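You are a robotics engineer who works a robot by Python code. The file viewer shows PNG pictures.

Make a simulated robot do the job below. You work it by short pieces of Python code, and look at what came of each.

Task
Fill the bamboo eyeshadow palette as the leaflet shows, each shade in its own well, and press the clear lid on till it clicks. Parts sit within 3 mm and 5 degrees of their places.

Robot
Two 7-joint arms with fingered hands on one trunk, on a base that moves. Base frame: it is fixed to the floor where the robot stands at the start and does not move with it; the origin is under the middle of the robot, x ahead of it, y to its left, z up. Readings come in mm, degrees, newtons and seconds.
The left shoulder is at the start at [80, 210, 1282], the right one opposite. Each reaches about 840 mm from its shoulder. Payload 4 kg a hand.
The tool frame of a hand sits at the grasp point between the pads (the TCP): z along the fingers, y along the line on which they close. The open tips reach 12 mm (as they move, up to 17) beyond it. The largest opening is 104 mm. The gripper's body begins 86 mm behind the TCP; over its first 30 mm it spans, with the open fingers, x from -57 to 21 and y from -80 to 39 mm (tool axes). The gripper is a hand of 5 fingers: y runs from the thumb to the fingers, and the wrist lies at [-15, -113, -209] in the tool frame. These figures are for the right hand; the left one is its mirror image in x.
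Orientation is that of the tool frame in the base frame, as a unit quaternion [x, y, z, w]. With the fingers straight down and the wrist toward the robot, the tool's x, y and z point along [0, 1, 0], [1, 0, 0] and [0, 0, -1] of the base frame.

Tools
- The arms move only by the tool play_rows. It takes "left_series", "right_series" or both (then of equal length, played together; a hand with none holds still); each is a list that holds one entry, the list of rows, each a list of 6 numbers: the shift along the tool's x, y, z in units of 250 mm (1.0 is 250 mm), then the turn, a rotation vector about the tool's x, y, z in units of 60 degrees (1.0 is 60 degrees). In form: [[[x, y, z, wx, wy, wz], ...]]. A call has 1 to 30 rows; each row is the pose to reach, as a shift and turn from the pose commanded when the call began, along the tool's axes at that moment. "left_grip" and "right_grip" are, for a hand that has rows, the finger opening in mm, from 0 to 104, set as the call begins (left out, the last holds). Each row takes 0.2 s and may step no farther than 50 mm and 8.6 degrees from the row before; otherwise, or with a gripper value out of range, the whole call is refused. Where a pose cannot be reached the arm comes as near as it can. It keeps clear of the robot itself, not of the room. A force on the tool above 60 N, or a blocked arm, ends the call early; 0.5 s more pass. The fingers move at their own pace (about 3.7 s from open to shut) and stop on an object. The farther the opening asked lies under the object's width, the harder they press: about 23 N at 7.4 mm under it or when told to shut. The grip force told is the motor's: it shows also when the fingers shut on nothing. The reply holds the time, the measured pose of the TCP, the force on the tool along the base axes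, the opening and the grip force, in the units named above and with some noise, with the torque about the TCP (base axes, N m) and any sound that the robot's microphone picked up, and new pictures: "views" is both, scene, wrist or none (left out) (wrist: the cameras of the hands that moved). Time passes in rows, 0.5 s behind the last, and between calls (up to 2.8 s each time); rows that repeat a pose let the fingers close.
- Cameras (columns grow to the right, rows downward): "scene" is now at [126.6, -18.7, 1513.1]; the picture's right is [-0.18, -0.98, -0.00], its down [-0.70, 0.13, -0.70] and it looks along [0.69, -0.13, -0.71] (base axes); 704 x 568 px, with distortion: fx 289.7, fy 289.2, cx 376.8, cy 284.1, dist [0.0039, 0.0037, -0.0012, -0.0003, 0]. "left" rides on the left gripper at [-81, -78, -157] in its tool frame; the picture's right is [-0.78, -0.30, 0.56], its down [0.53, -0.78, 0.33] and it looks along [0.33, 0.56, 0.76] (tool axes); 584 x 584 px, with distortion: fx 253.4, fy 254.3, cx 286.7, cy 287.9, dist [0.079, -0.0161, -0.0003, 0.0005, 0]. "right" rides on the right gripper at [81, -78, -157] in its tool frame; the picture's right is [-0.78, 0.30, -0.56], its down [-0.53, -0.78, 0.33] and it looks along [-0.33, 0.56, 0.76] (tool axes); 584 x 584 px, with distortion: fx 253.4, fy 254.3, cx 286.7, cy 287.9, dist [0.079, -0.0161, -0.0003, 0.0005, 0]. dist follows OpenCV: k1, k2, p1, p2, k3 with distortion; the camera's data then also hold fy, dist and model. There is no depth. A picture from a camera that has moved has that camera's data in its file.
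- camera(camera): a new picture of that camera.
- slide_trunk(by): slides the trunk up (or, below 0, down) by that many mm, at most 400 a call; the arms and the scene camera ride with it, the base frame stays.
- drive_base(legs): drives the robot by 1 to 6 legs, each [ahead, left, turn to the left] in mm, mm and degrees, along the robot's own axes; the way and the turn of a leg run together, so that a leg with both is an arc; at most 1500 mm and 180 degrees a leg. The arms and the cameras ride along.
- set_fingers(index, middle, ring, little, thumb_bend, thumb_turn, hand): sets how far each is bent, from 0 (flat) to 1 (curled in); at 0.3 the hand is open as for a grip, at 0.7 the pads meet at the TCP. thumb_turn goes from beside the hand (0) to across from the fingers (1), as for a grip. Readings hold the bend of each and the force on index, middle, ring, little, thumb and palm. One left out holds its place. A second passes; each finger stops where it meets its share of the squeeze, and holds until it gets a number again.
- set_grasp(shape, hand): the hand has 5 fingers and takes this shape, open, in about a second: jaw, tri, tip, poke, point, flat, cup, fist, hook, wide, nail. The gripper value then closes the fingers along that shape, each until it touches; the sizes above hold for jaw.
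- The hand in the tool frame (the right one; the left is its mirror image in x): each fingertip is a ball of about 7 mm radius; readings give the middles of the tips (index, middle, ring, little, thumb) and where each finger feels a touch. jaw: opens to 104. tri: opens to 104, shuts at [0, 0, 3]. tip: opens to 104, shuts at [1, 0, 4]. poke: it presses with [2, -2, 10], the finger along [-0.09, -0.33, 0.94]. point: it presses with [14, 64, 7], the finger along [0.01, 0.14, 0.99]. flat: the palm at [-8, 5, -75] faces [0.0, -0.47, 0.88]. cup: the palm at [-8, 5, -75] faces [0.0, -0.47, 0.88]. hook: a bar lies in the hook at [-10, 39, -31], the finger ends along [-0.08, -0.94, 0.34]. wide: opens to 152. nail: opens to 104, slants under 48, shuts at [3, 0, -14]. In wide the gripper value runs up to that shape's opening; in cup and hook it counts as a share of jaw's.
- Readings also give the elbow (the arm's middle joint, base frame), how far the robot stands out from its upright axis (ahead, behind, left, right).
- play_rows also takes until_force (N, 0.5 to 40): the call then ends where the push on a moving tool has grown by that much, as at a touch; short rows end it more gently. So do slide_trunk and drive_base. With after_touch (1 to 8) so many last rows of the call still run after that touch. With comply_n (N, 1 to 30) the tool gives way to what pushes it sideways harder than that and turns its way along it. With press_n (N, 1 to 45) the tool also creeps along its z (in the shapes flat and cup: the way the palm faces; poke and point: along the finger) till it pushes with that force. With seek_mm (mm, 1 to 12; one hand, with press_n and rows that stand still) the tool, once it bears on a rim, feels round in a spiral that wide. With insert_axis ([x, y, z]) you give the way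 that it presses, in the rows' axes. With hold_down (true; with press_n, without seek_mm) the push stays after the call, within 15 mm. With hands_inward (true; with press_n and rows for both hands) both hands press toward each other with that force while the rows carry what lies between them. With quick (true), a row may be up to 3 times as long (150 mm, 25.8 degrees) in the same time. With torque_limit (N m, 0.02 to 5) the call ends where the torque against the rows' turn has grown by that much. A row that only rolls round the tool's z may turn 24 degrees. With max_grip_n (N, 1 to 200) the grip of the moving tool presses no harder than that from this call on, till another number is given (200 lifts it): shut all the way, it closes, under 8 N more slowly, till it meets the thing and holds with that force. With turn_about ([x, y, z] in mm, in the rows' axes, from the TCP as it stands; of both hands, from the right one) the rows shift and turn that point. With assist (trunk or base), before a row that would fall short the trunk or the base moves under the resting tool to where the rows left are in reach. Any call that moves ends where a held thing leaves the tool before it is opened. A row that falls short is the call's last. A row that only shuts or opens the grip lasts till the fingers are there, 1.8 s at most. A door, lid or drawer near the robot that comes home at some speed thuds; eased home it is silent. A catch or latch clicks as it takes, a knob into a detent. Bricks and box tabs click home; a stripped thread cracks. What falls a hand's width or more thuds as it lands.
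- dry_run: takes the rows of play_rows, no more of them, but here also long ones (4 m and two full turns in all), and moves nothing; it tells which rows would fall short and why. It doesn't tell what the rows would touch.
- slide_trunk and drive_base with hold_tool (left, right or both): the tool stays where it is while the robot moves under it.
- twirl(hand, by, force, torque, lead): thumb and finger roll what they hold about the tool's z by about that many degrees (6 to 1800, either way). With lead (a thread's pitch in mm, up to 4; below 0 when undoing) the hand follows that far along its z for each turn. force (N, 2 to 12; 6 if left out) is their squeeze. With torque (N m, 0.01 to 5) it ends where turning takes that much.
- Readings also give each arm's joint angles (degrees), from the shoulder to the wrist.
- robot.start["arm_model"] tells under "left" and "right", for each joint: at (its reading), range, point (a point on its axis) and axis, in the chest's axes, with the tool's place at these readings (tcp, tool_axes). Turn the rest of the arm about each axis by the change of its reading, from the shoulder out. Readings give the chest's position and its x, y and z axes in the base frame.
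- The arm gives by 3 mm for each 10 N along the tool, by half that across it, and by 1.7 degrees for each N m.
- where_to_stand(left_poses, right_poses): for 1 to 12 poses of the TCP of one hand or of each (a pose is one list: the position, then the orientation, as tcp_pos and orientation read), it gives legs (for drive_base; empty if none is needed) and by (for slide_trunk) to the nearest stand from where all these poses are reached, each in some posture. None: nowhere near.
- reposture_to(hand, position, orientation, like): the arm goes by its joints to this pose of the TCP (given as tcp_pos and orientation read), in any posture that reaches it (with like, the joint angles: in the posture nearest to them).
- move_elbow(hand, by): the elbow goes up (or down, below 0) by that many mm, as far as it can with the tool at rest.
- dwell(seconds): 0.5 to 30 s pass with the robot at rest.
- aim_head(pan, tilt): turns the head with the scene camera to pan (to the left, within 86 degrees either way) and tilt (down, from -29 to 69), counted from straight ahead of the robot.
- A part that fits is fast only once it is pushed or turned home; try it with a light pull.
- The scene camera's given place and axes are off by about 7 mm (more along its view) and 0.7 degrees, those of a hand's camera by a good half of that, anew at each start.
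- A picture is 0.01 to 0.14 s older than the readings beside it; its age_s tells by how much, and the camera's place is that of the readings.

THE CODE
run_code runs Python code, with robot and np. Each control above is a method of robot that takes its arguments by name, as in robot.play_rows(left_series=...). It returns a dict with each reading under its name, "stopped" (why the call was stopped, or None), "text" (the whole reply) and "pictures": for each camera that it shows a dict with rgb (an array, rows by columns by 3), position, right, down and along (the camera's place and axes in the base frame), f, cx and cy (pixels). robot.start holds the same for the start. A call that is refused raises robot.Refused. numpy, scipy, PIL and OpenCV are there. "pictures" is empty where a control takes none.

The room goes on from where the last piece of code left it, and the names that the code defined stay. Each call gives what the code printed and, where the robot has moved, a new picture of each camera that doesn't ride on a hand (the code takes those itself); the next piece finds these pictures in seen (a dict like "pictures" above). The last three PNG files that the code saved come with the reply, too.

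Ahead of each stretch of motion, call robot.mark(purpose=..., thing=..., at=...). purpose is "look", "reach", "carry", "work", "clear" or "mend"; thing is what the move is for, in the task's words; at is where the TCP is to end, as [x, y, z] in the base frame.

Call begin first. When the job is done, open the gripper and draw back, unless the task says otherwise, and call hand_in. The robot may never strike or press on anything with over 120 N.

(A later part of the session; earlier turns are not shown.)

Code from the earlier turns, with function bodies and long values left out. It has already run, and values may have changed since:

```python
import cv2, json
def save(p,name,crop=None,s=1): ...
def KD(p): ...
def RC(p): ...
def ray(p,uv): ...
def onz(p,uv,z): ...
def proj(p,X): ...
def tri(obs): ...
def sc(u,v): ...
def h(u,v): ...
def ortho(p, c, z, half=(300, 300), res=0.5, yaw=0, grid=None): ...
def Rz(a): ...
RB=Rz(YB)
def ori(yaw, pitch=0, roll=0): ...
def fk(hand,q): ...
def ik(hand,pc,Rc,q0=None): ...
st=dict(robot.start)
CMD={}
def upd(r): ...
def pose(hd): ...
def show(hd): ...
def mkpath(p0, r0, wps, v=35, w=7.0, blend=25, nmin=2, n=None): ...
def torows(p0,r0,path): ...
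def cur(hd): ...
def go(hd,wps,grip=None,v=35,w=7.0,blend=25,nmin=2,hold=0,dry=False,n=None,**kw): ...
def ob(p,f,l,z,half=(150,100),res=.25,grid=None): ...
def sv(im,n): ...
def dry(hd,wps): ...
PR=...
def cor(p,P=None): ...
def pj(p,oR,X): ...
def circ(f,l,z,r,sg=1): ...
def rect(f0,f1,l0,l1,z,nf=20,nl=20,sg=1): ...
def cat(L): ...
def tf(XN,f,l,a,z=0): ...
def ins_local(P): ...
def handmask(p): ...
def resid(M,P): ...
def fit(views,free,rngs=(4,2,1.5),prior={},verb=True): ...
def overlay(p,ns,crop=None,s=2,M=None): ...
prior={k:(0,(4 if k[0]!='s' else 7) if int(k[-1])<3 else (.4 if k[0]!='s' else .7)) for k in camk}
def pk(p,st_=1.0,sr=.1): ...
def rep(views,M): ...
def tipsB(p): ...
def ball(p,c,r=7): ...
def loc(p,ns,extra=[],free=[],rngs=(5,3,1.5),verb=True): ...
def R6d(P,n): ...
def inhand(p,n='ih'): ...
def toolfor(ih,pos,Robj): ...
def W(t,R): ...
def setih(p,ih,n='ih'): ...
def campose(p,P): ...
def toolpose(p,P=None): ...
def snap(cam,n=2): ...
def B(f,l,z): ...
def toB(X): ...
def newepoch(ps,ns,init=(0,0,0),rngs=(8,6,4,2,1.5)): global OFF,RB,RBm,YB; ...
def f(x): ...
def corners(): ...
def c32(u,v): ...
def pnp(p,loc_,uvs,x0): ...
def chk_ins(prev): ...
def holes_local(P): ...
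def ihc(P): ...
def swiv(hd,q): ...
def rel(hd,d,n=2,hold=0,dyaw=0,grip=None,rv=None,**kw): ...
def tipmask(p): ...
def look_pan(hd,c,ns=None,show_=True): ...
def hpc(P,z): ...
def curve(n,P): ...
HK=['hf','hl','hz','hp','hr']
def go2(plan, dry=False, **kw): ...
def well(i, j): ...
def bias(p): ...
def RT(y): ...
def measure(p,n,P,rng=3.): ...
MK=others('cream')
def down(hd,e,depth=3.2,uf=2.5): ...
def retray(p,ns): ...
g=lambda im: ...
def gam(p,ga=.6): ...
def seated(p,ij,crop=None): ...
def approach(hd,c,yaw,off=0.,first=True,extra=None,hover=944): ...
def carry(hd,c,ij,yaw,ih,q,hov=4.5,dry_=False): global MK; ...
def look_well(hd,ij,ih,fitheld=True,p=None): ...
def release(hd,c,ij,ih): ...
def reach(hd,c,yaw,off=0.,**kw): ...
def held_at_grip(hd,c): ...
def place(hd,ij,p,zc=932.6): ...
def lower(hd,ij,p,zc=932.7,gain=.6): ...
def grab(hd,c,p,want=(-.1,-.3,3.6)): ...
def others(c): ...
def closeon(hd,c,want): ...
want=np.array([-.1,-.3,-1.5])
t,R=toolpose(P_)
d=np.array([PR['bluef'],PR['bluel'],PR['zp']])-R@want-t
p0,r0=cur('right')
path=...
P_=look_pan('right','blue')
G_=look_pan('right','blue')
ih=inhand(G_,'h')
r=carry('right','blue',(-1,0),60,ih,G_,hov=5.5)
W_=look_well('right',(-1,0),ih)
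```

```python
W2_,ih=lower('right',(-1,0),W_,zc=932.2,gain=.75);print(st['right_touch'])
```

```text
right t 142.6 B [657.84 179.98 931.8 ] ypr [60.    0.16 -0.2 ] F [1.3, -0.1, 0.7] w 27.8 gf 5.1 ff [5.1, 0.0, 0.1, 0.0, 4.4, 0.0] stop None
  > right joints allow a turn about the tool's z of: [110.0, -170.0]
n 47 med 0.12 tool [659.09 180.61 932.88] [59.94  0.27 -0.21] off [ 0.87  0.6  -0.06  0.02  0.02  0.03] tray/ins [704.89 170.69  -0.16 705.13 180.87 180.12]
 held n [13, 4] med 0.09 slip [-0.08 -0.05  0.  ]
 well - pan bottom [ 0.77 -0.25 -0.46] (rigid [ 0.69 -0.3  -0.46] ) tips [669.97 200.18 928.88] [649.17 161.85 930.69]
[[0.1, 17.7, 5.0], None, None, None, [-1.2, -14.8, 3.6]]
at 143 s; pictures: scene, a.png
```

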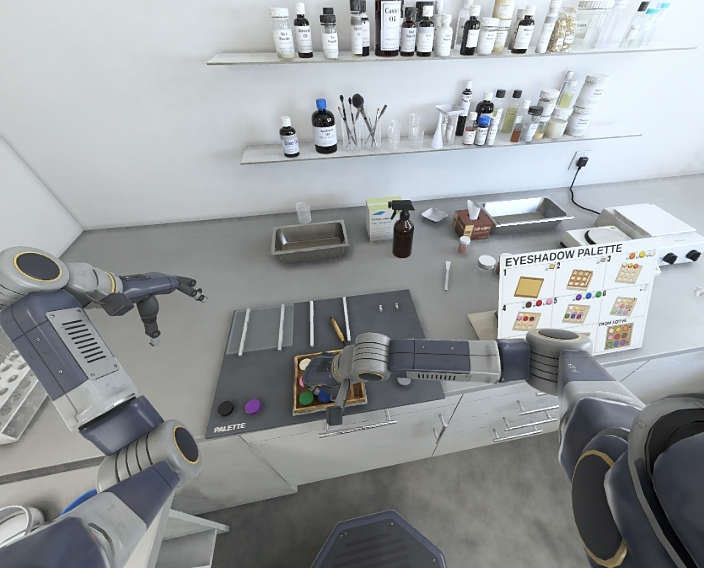

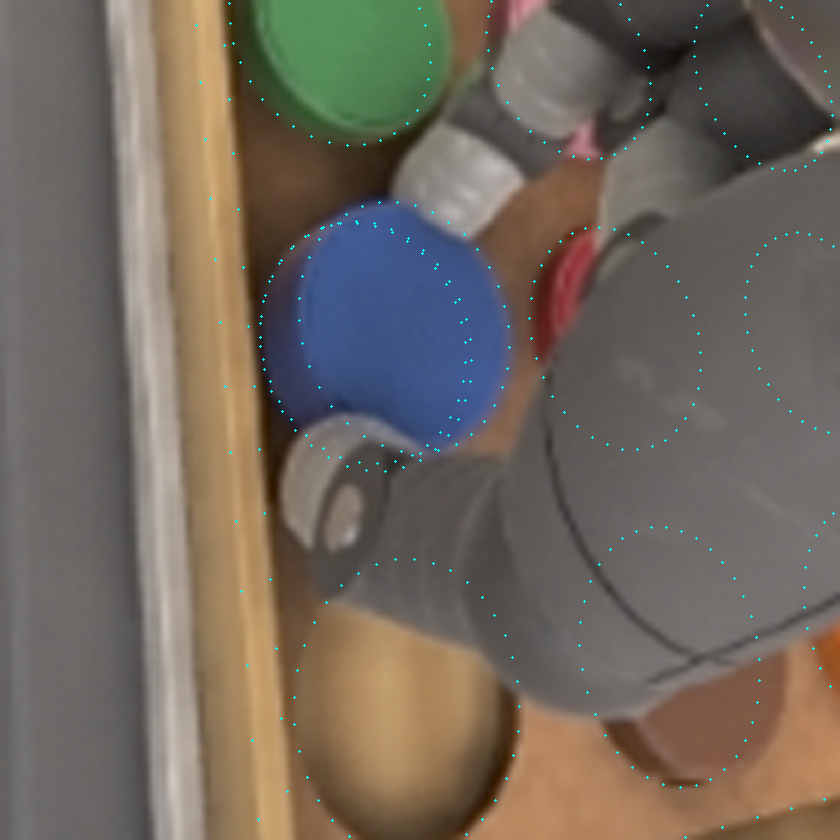

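```python
r=rel('right',(.5,0,0),1)
W3_=look_well('right',(-1,0),ih)
if np.hypot(*W3_['err'][:2])<.8: E_=release('right','blue',(-1,0),ih)
```

```text
right t 142.9 B [657.84 179.98 931.8 ] ypr [60.    0.16 -0.2 ] F [-0.3, 0.8, 0.0] w 27.8 gf 4.9 ff [5.1, 0.1, 0.0, 0.1, 4.4, 0.0] stop None
  tips [0.4, 22.4, 3.9] [-0.8, -21.2, 2.3] M [-0.01, 0.0, -0.02]
  > right_touch: [[0.2, 18.1, 4.8], -, -, -, [-1.8, -15.6, 3.4]]
n 47 med 0.11 tool [659.2  180.7  932.85] [59.93  0.27 -0.21] off [ 0.88  0.65 -0.09  0.02  0.02  0.02] tray/ins [704.96 170.76  -0.15 705.23 180.94 180.14]
 held n [13] med 0.11 slip [-0.05 -0.04 -0.  ]
 well - pan bottom [ 0.73 -0.28 -0.43] (rigid [ 0.68 -0.32 -0.43] ) tips [670.08 200.26 928.85] [649.27 161.94 930.65]
right t 143.7 B [657.97 179.92 931.7 ] ypr [60.    0.16 -0.2 ] F [0.1, -0.8, 0.1] w 34.0 gf 0.0 ff [0.2, 0.0, 0.0, 0.0, 0.1, 0.0] stop None
  tips [1.1, 24.5, 4.2] [-1.1, -24.1, 2.6] M [0.02, 0.01, -0.03]
  > right_mean force: [0.29, 0.04, 0.54]
n 47 med 0.12 tool [659.36 180.71 932.73] [59.93  0.28 -0.23] off [ 0.94  0.67 -0.01  0.03  0.02  0.02] tray/ins [705.03 170.84  -0.14 705.28 181.03 180.13]
 well - pan bottom [ 0.57 -0.23 -0.31] (rigid [ 0.57 -0.23 -0.31] ) tips [670.69 202.43 928.41] [648.24 159.28 930.25]
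n 18 med 0.042 hf=661.48(0.48) hl=180.85(0.27) hz=926.22(1.04) hp=-2.65(4.18) hr=-0.90(2.87)
well [661.42 180.94 920.78]
at 144 s; pictures: scene, a.png, seat.png
```

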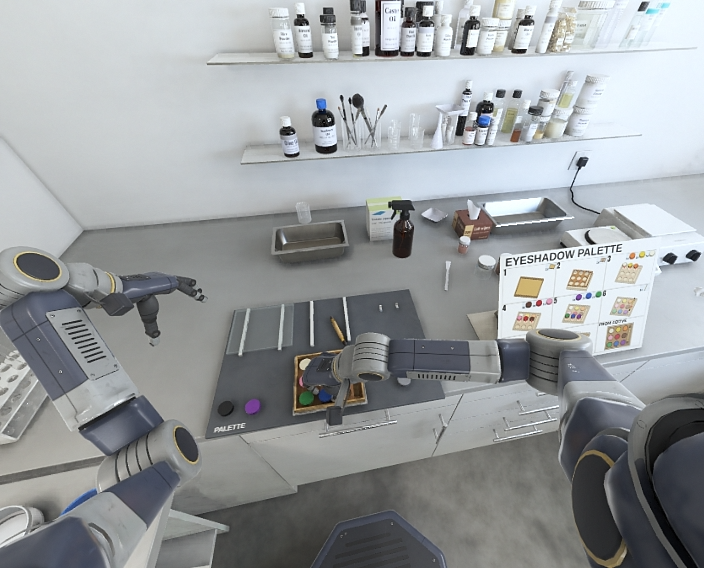

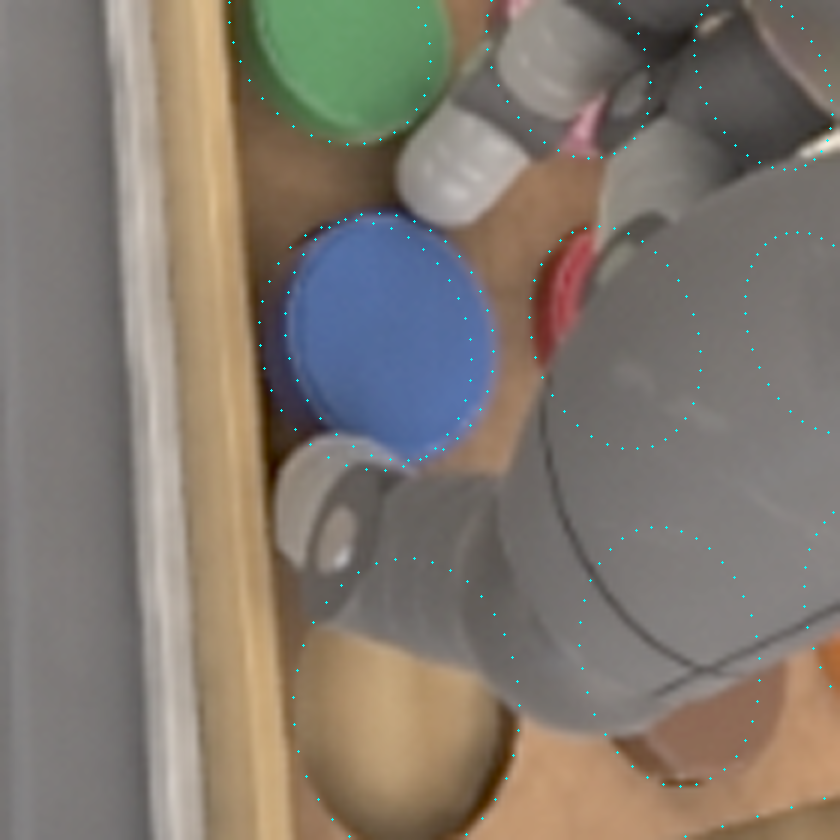

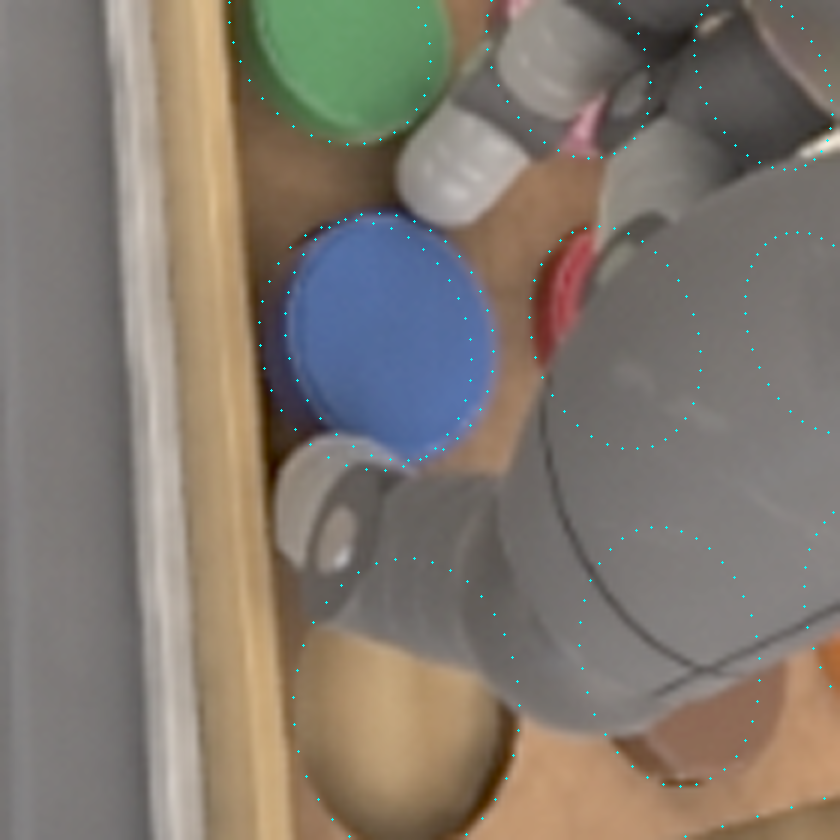

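```python
dry('right',[(cur('right')[0]+[0,0,35],cur('right')[1]),(B(665,345,966),ori(78)),(B(665,345,925),ori(78))])
r=reach('right','purple',78)
EXTRA=['mat']
P_=look_pan('right','purple');print(st['right_joint angles'],toB(st['right_elbow']),st['left_contact_force'])
sv(overlay(P_,['purple','tray','mat']),'b.png')
```

```text
every row is in reach
right fingertips at the last pose, as now bent (base frame): [[754.0, 120.0, 920.0], [746.0, 91.0, 981.0], [758.0, 81.0, 988.0], [767.0, 73.0, 993.0], [727.0, 78.0, 921.0]]
right t 146.0 B [664.65 344.34 943.4 ] ypr [77.87  0.21  0.3 ] F [0.4, -0.9, 0.8] w 35.3 gf 0.2 ff [0.0, 0.0, 0.0, 0.0, 0.0, 0.0] stop None
  > right joints allow a turn about the tool's z of: [80.0, -60.0]
n 101 med 0.09 purplef=664.87(0.26) purplel=344.69(0.24)
tool [664.41 344.79 945.25] [77.92  0.29  0.17] off [ 0.49  0.13  0.58  0.01 -0.   -0.03]
tips [669.2  367.67 940.84] [659.17 320.33 942.38] pan in tool [-0.54  0.11 22.59]
[-8.7, 61.3, -87.3, 64.7, 64.4, -43.5, -2.6] [ 597.    -60.67 1196.7 ] [-0.8, -0.1, 0.0]
at 146 s; pictures: scene, a.png, b.png
```

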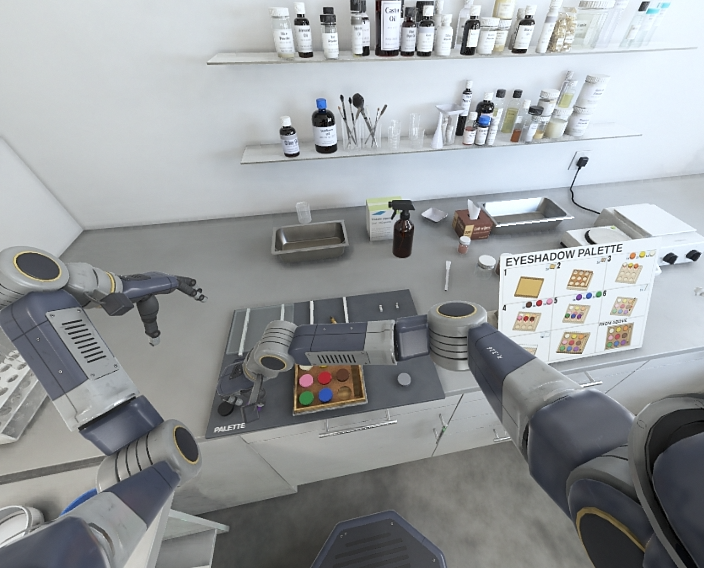

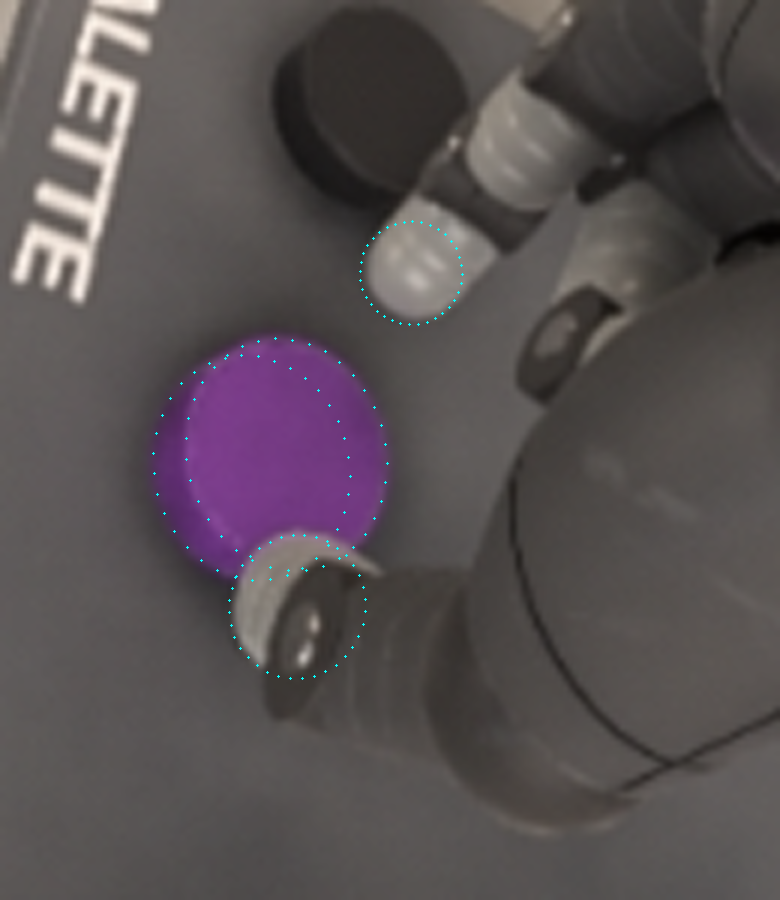

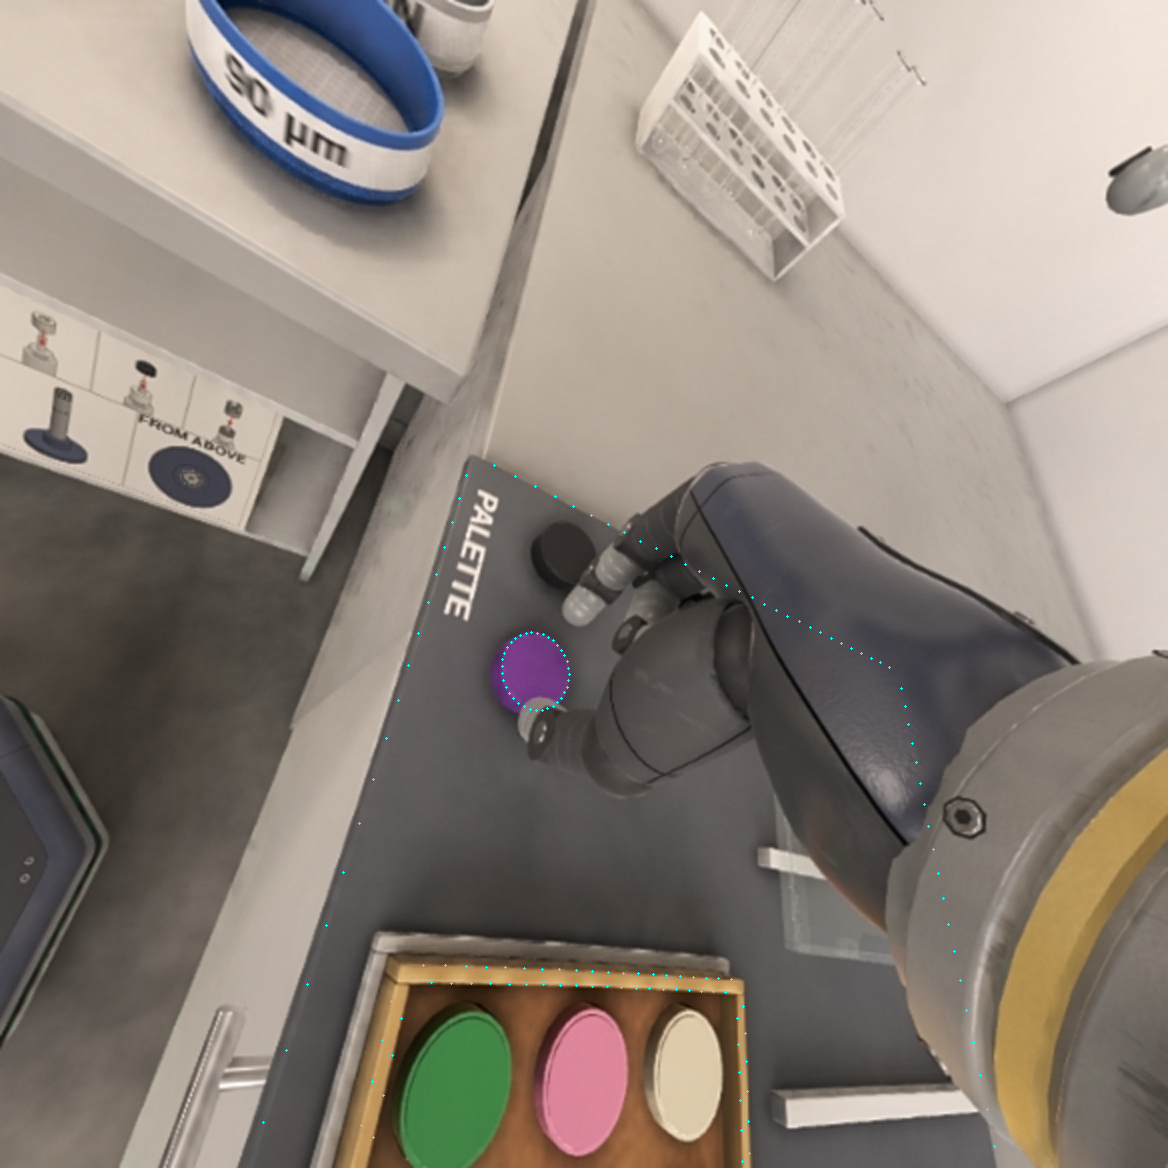

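```python
RP_purple=P_
want=np.array([-.1,-.3,2.7])
t,R=toolpose(P_);d=(np.array([PR['purplef'],PR['purplel'],PR['zp']])-R@want-t)*[.65,.65,1]
p0,r0=cur('right');go('right',[(p0+RB.apply(d*[1,1,.5]),r0),(p0+RB.apply(d),r0)],v=9,blend=3,grip=40)
G_,ih=closeon('right','purple',want)
EXTRA=[]
r=carry('right','purple',(-1,-1),60,ih,G_,hov=5)
assert not r['stopped']
W_=look_well('right',(-1,-1),ih);print('bias',bias(W_))
```

```text
right t 147.6 B [664.54 344.62 923.1 ] ypr [77.87  0.21  0.3 ] F [-0.2, -0.9, 0.4] w 40.1 gf 0.0 ff [0.0, 0.0, 0.1, 0.1, 0.0, 0.1] stop None
  > right joints allow a turn about the tool's z of: [70.0, -60.0]
n 94 med 0.12 purplef=665.00(0.25) purplel=344.74(0.25)
tool [665.28 344.11 923.89] [77.82  0.16  0.22] off [ 0.78  0.53  0.81  0.02  0.   -0.05]
tips [671.23 369.82 920.02] [659.71 317.88 921.56] pan in tool [0.4  0.56 1.23]
residual [-0.3   0.95  1.47]
right t 148.7 B [664.23 345.14 924.1 ] ypr [77.87  0.21  0.3 ] F [0.2, 0.1, 0.5] w 26.9 gf 4.8 ff [5.2, 0.0, 0.1, 0.0, 5.3, 0.0] stop None
  tips [0.2, 20.7, 4.0] [0.0, -22.9, 3.4] M [0.0, 0.0, 0.0]
  > right_mean force: [0.28, -0.07, 0.18]
  > right_touch: [[0.6, 15.4, 3.6], -, -, -, [-1.0, -16.5, 2.4]]
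n 90 med 0.105 purplef=665.16(0.26) purplel=343.91(0.28)
tool [665.08 344.33 925.07] [77.89  0.21  0.18] off [ 1.04  0.23  1.11 -0.02  0.03 -0.02]
tips [669.21 364.6  921.  ] [660.26 321.93 921.75] pan in tool [-0.17 -0.39  2.41]
in hand [-0.08 -0.49  2.41]
right t 152.4 B [659.88 138.6  936.9 ] ypr [60.    0.21 -0.1 ] F [0.4, -0.3, -1.6] w 25.6 gf 5.0 ff [5.0, 0.0, 0.0, 0.0, 5.2, 0.0] stop None
  > right joints allow a turn about the tool's z of: [110.0, -180.0]
[38.6, 54.3, -105.0, 99.1, 44.9, -47.0, 11.8]
Traceback (most recent call last):
  File "code85", line 10, in <module>
    W_=look_well('right',(-1,-1),ih);print('bias',bias(W_))
  File "code55", line 13, in look_well
    print('n',len(Mi[0]['i']),'med',np.median(abs(np.concatenate(resid(Mi,PR)))).round(2),'tool',t,(Rot.from_matrix(R)*R0.inv()).as_euler('ZYX',degrees=True),'off',np.array([PR['p%d_%d'%(p['id'],i)] for i in range(6)]),'tray/ins',np.array([PR[k] for k in('tf','tl','ta','ihf','ihl','iha')]))
                  ~~^^^
IndexError: list index out of range
at 152 s; pictures: scene, a.png, grip.png
```

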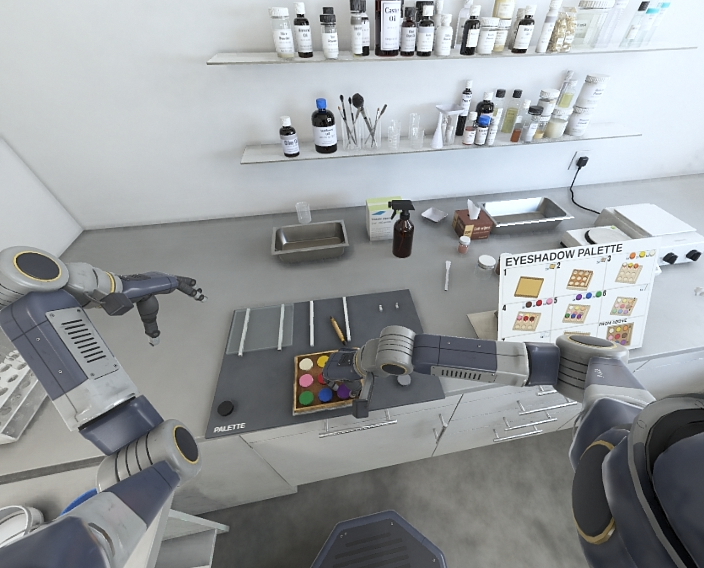

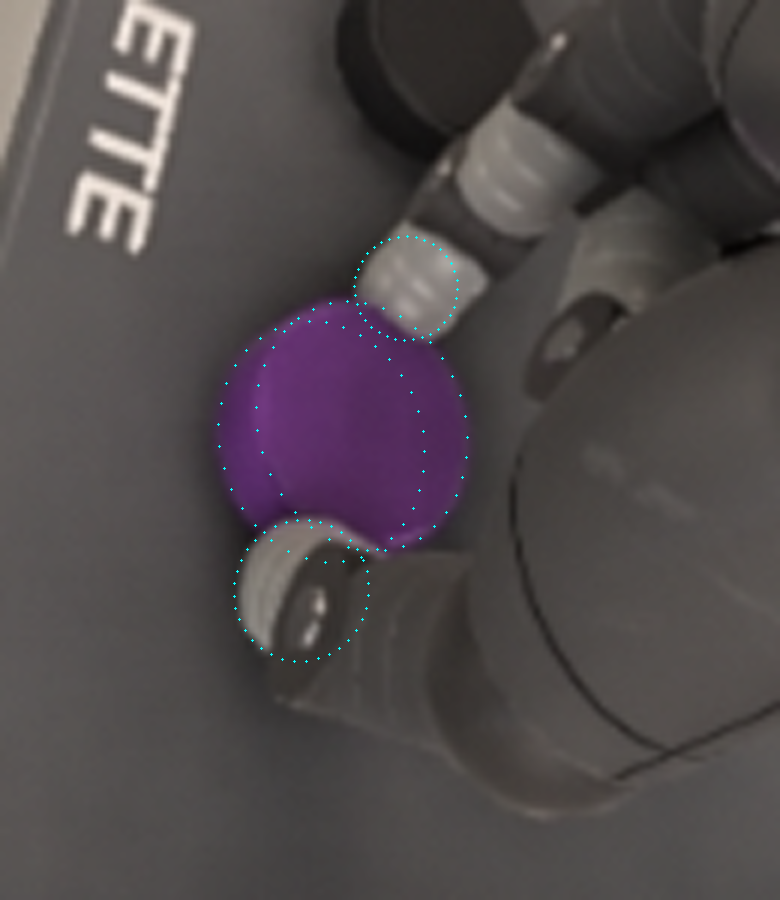

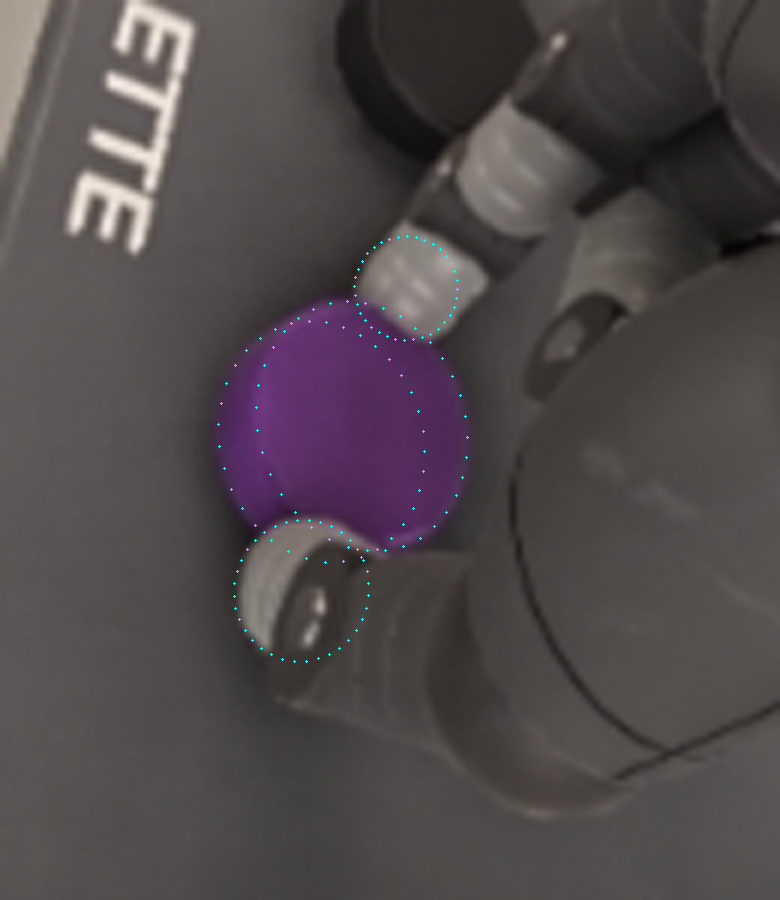

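```python
def look_well(hd,ij,ih,fitheld=True,p=None):
    p=p or snap(hd);pk(p);tipmask(p);setih(p,ih,'h');base=p['mask'].copy();ns=MK+['tray','mat']
    def cover():
        oR=campose(p,PR);m=base.copy();X=np.vstack([curve('held',PR)[0],curve('held_b',PR)[0]])
        hull=cv2.convexHull(pj(p,oR,X).round().astype(np.int32));cv2.fillPoly(m,[hull],1);cv2.polylines(m,[hull],True,1,5);p['mask']=m
    cover();fit([(p,ns)],pk(p,.9,.06),(5,3),prior,False);setih(p,ih,'h');cover()
    pr=dict(prior);pr.update({k:(PR[k],s) for k,s in(('tf',1),('tl',1),('ta',.3))})
    M=fit([(p,ns)],pk(p,.9,.06)+['tf','tl','ta'],(3,2,1.5),pr,False);setih(p,ih,'h');p['mask']=base
    PR.update(ihf=PR['tf']+.25,ihl=PR['tl']+10.15,iha=180+PR['ta']+.28)
    t,R=toolpose(p);print('tool',t,'tray',np.array([PR[k] for k in('tf','tl','ta')]))
    bot=lambda:np.array([PR['hf'],PR['hl'],PR['hz']])+R6d(PR,'h')@[0,0,-10]
    b0=bot()
    sv(overlay(gam(p,.65),['tray','ih','held','held_b'],(215,275,355,415),6),'a.png')
    if fitheld:
        pr=dict(prior);pr.update(hz=(PR['hz'],.15),hp=(PR['hp'],1),hr=(PR['hr'],1))
        M=fit([(p,['held','held_b'])],HK,(3,1.5),pr,False);print(' held n',[len(m['i']) for m in M],'slip',bot()-b0)
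    p['err']=well(*ij)-bot();p['err0']=well(*ij)-b0;T=tipsB(p)
    print(' well - pan bottom',p['err'],'(rigid',p['err0'],') tips',T[0],T[4]);return p
W_=look_well('right',(-1,-1),ih);print('bias',bias(W_))
```

```text
tool [659.26 137.18 938.9 ] tray [704.19 170.34  -0.12]
 held n [13, 10] slip [-0.11 -0.37  0.  ]
 well - pan bottom [ 1.69  0.2  -5.72] (rigid [ 1.59 -0.17 -5.71] ) tips [668.33 154.33 935.53] [647.83 117.32 935.59]
bias [ 2.53  0.82 -0.35]
at 152 s; pictures: a.png
```

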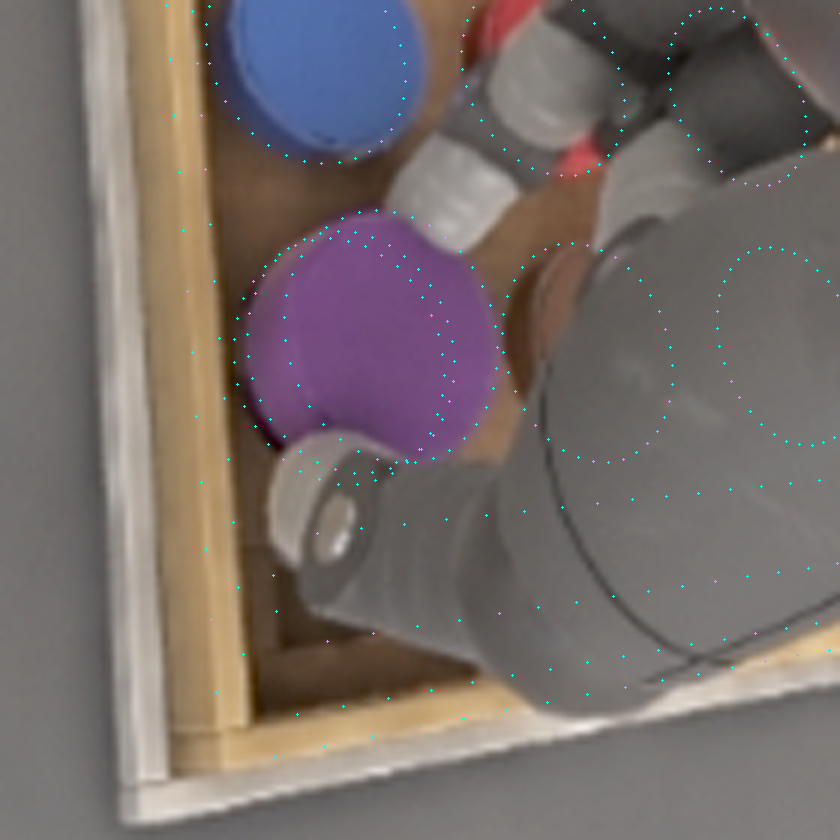

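```python
W_['err']=np.array([.3,-.3,W_['err'][2]])
W2_,ih=lower('right',(-1,-1),W_,zc=932.5,gain=1);print(st['right_touch'],bias(W2_))
```

```text
right t 153.5 B [659.92 136.35 932.1 ] ypr [60.    0.21 -0.1 ] F [1.0, -0.7, 0.8] w 25.6 gf 5.0 ff [5.2, 0.0, 0.0, 0.1, 5.1, 0.0] stop None
  > right joints allow a turn about the tool's z of: [110.0, -180.0]
tool [660.76 136.89 932.94] tray [705.02 170.91  -0.2 ]
 held n [14, 6] slip [0.   0.05 0.  ]
 well - pan bottom [0.95 1.04 0.24] (rigid [0.96 1.09 0.25] ) tips [669.85 154.04 929.59] [649.31 117.05 929.59]
[[-0.6, 14.1, 4.2], None, None, None, [-1.0, -17.0, 3.4]] [ 1.32  0.8  -0.78]
at 154 s; pictures: scene, a.png
```

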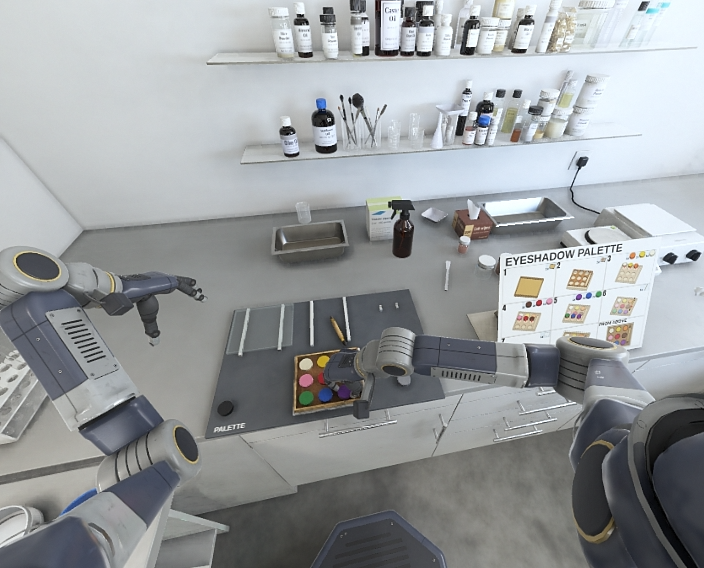

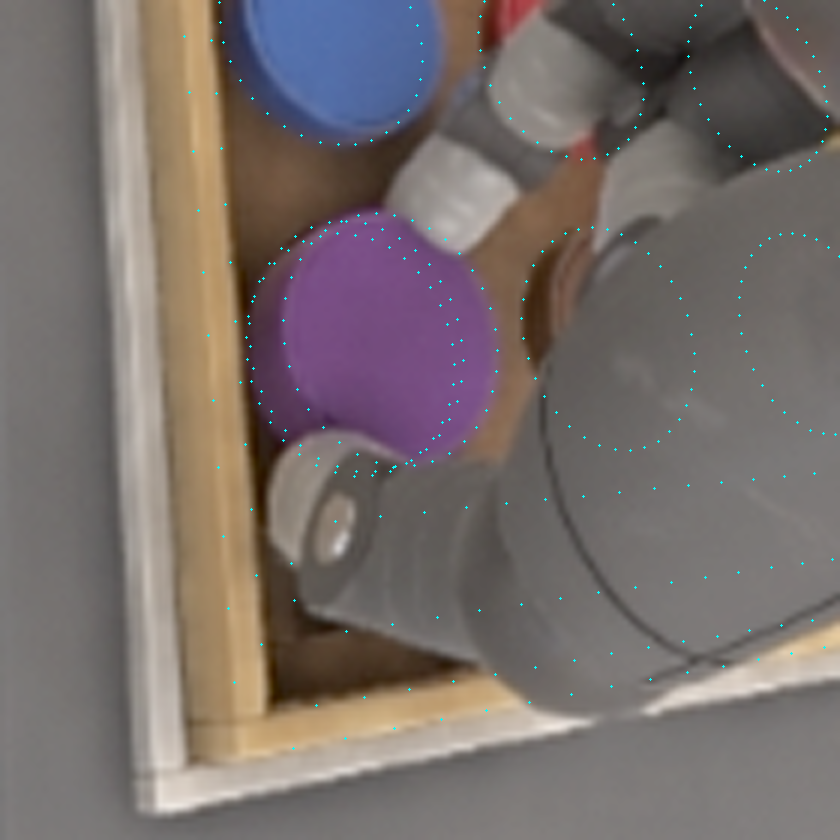

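```python
def obp(p,f,l,z,half,res,ga=.55):
    return ob(cor(gam(p,ga)),f,l,z,half,res,10)
sv(np.hstack([obp(p,670,140,920.8,(55,45),.15) for p in(W3_,W2_)]),'a.png')
sv(np.hstack([obp(p,670,170,928.8,(90,45),.22,1) for p in(W3_,W2_)]),'b.png')
for p in (W3_,W_,W2_):
    m=measure(p,'tray',PR,2);r_=resid([m],PR)[0];X,N=curve('tray',PR)
    out=[]
    for io,k0 in(('in',m['i']<80),('out',m['i']>=80)):
        for nm,n in(('+f',[1,0,0]),('-f',[-1,0,0]),('+l',[0,1,0]),('-l',[0,-1,0])):
            k=k0&(N[m['i']]@n>.9)
            if k.sum():out.append('%s%s n%d %.2f±%.2f'%(io,nm,k.sum(),np.median(r_[k]),np.std(r_[k])))
    print(out)
sv(overlay(W2_,['tray','mat','grey']),'c.png')
```

```text
['in+f n17 0.04±0.10', 'in+l n20 0.12±0.10', 'out+f n1 -0.04±0.00', 'out+l n10 0.06±0.08', 'out-l n20 -1.06±0.30']
['in+f n19 0.99±0.11', 'out+l n19 0.39±0.09', 'out-l n1 -1.76±0.00']
['in+f n17 -0.04±0.12', 'out+l n19 -0.02±0.10', 'out-l n2 0.03±0.15']
at 154 s; pictures: a.png, b.png, c.png
```

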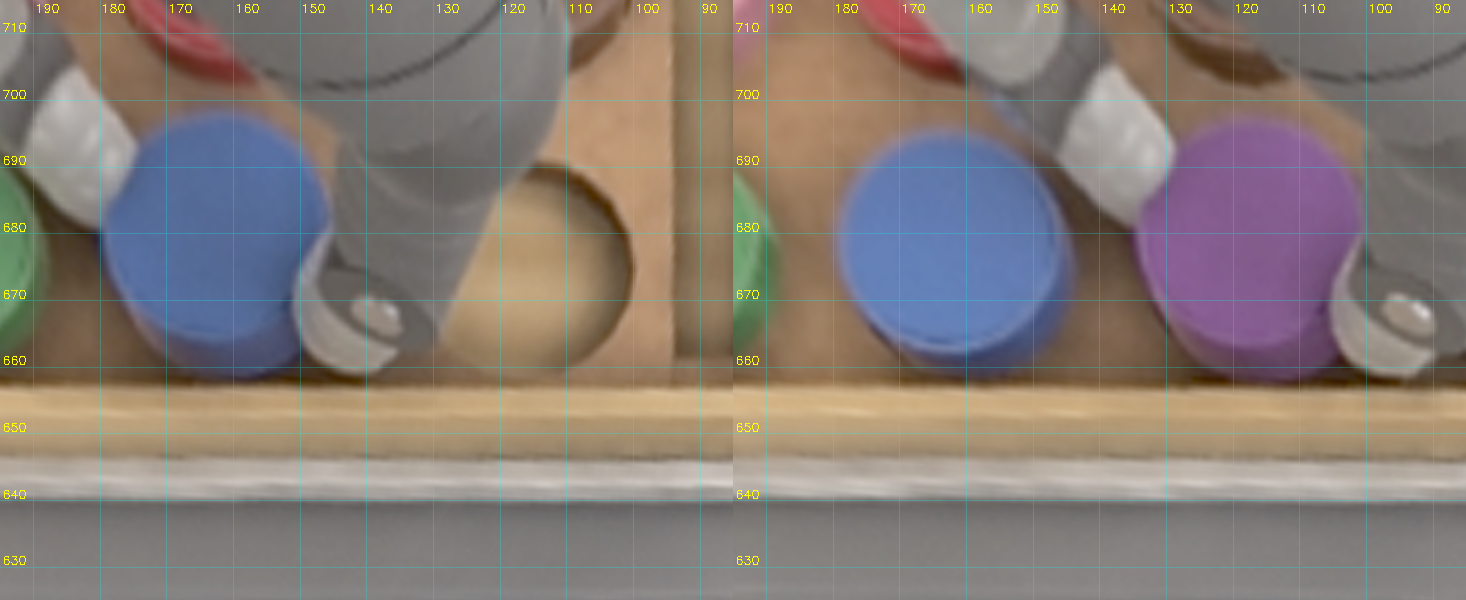

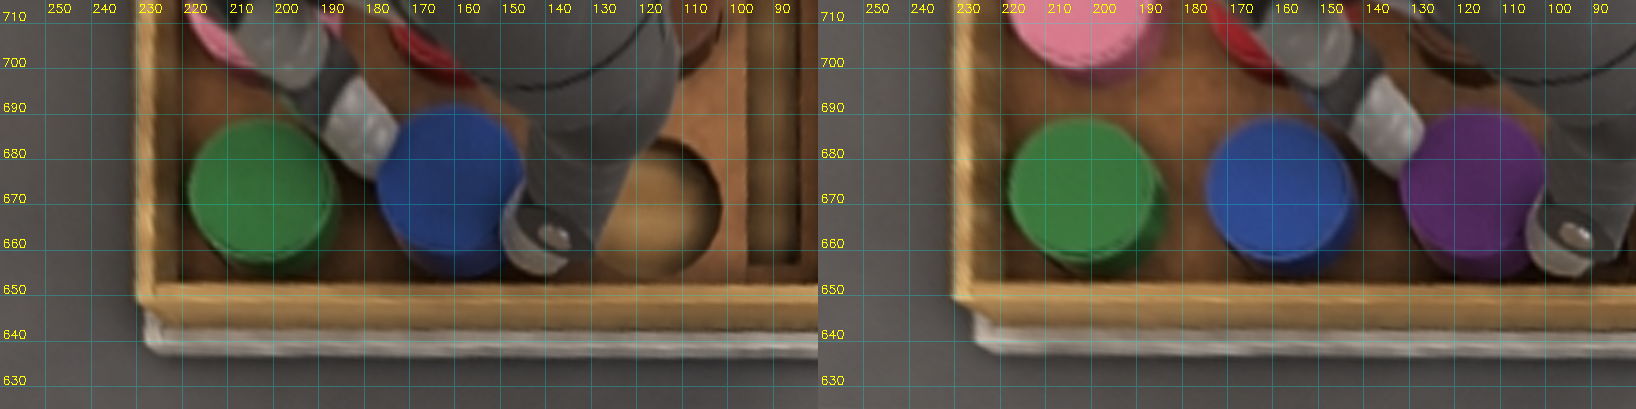

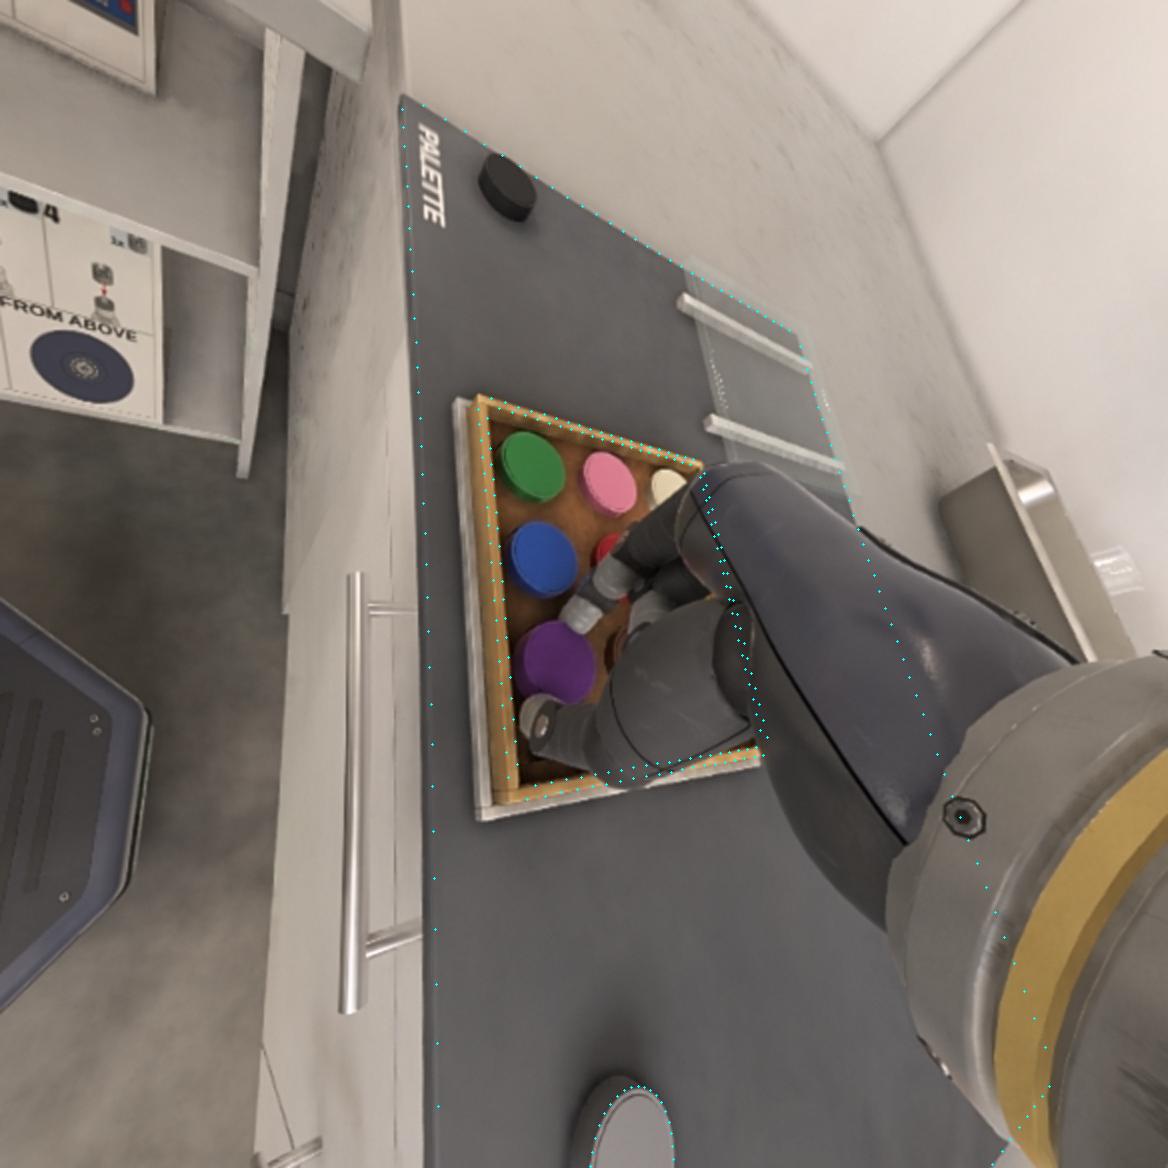

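```python
import inspect
robot.mark(purpose='carry',thing='purple shade',at=(cur('right')[0]+RB.apply([.6,.7,0])).tolist())
rel('right',(.6,.7,0),2)
W3_=look_well('right',(-1,-1),ih)
```

```text
right t 154.2 B [661.15 138.13 930.  ] ypr [60.    0.21 -0.1 ] F [-0.4, -1.2, 2.1] w 25.7 gf 4.9 ff [6.7, 0.1, 0.0, 0.0, 5.9, 0.1] stop None
  tips [0.7, 19.4, 3.3] [0.0, -22.9, 3.4] M [0.0, -0.02, 0.01]
  > right_touch: [[2.1, 15.4, 5.8], -, -, -, [-0.6, -17.9, 3.9]]
tool [662.43 137.73 932.36] tray [705.04 171.11  -0.22]
 held n [14, 6] slip [ 0.   -0.07 -0.  ]
 well - pan bottom [-0.71  0.54  0.83] (rigid [-0.7   0.47  0.82] ) tips [671.52 154.88 929.02] [650.99 117.89 929.01]
at 154 s; pictures: scene, a.png
```

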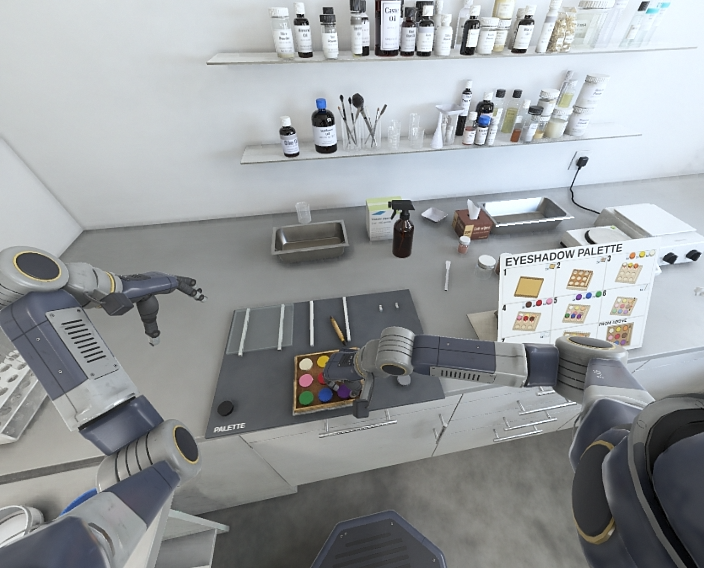

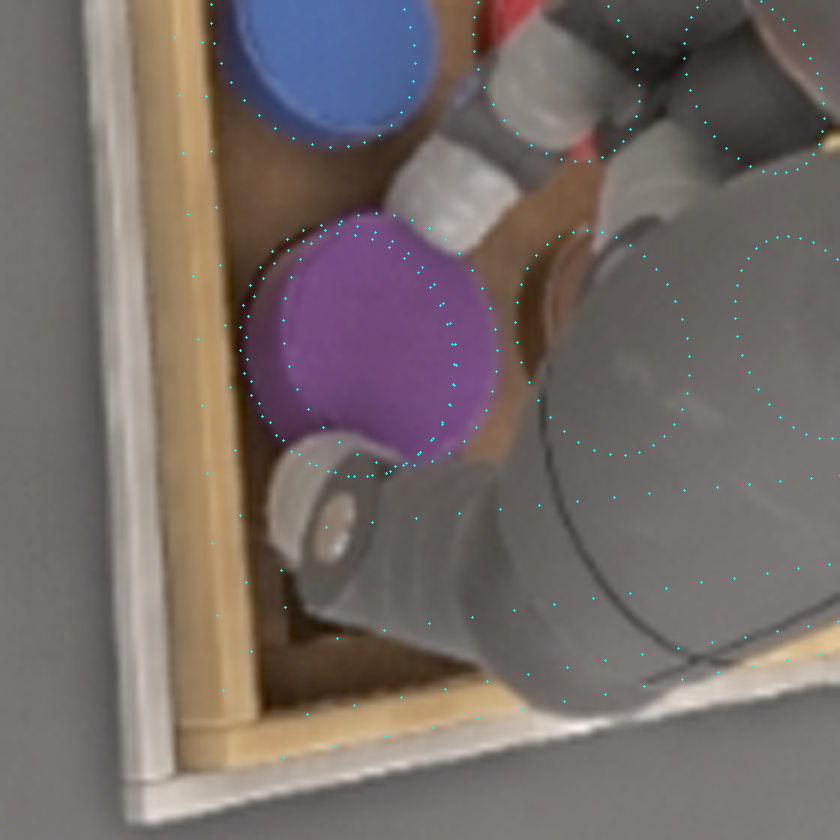

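```python
for k in range(3):
    W4_=look_well('right',(-1,-1),ih)
save(gam(W4_,.6),'b.png',(235,295,315,375),10)
save(gam(W2_,.6),'c.png',(235,295,315,375),10)
```

```text
tool [662.43 137.78 932.34] tray [705.01 171.14  -0.23]
 held n [14, 6] slip [ 0.   -0.06 -0.  ]
 well - pan bottom [-0.73  0.51  0.84] (rigid [-0.73  0.45  0.84] ) tips [671.51 154.93 929.  ] [650.98 117.94 928.99]
tool [662.42 137.79 932.33] tray [705.02 171.16  -0.23]
 held n [14, 6] slip [ 0.01 -0.09  0.  ]
 well - pan bottom [-0.73  0.55  0.85] (rigid [-0.71  0.46  0.85] ) tips [671.5  154.94 928.99] [650.97 117.95 928.98]
tool [662.43 137.76 932.36] tray [705.03 171.14  -0.21]
 held n [14, 6] slip [ 0.03 -0.07  0.  ]
 well - pan bottom [-0.73  0.54  0.82] (rigid [-0.7   0.46  0.82] ) tips [671.51 154.91 929.02] [650.98 117.92 929.01]
at 154 s; pictures: a.png, b.png, c.png
```

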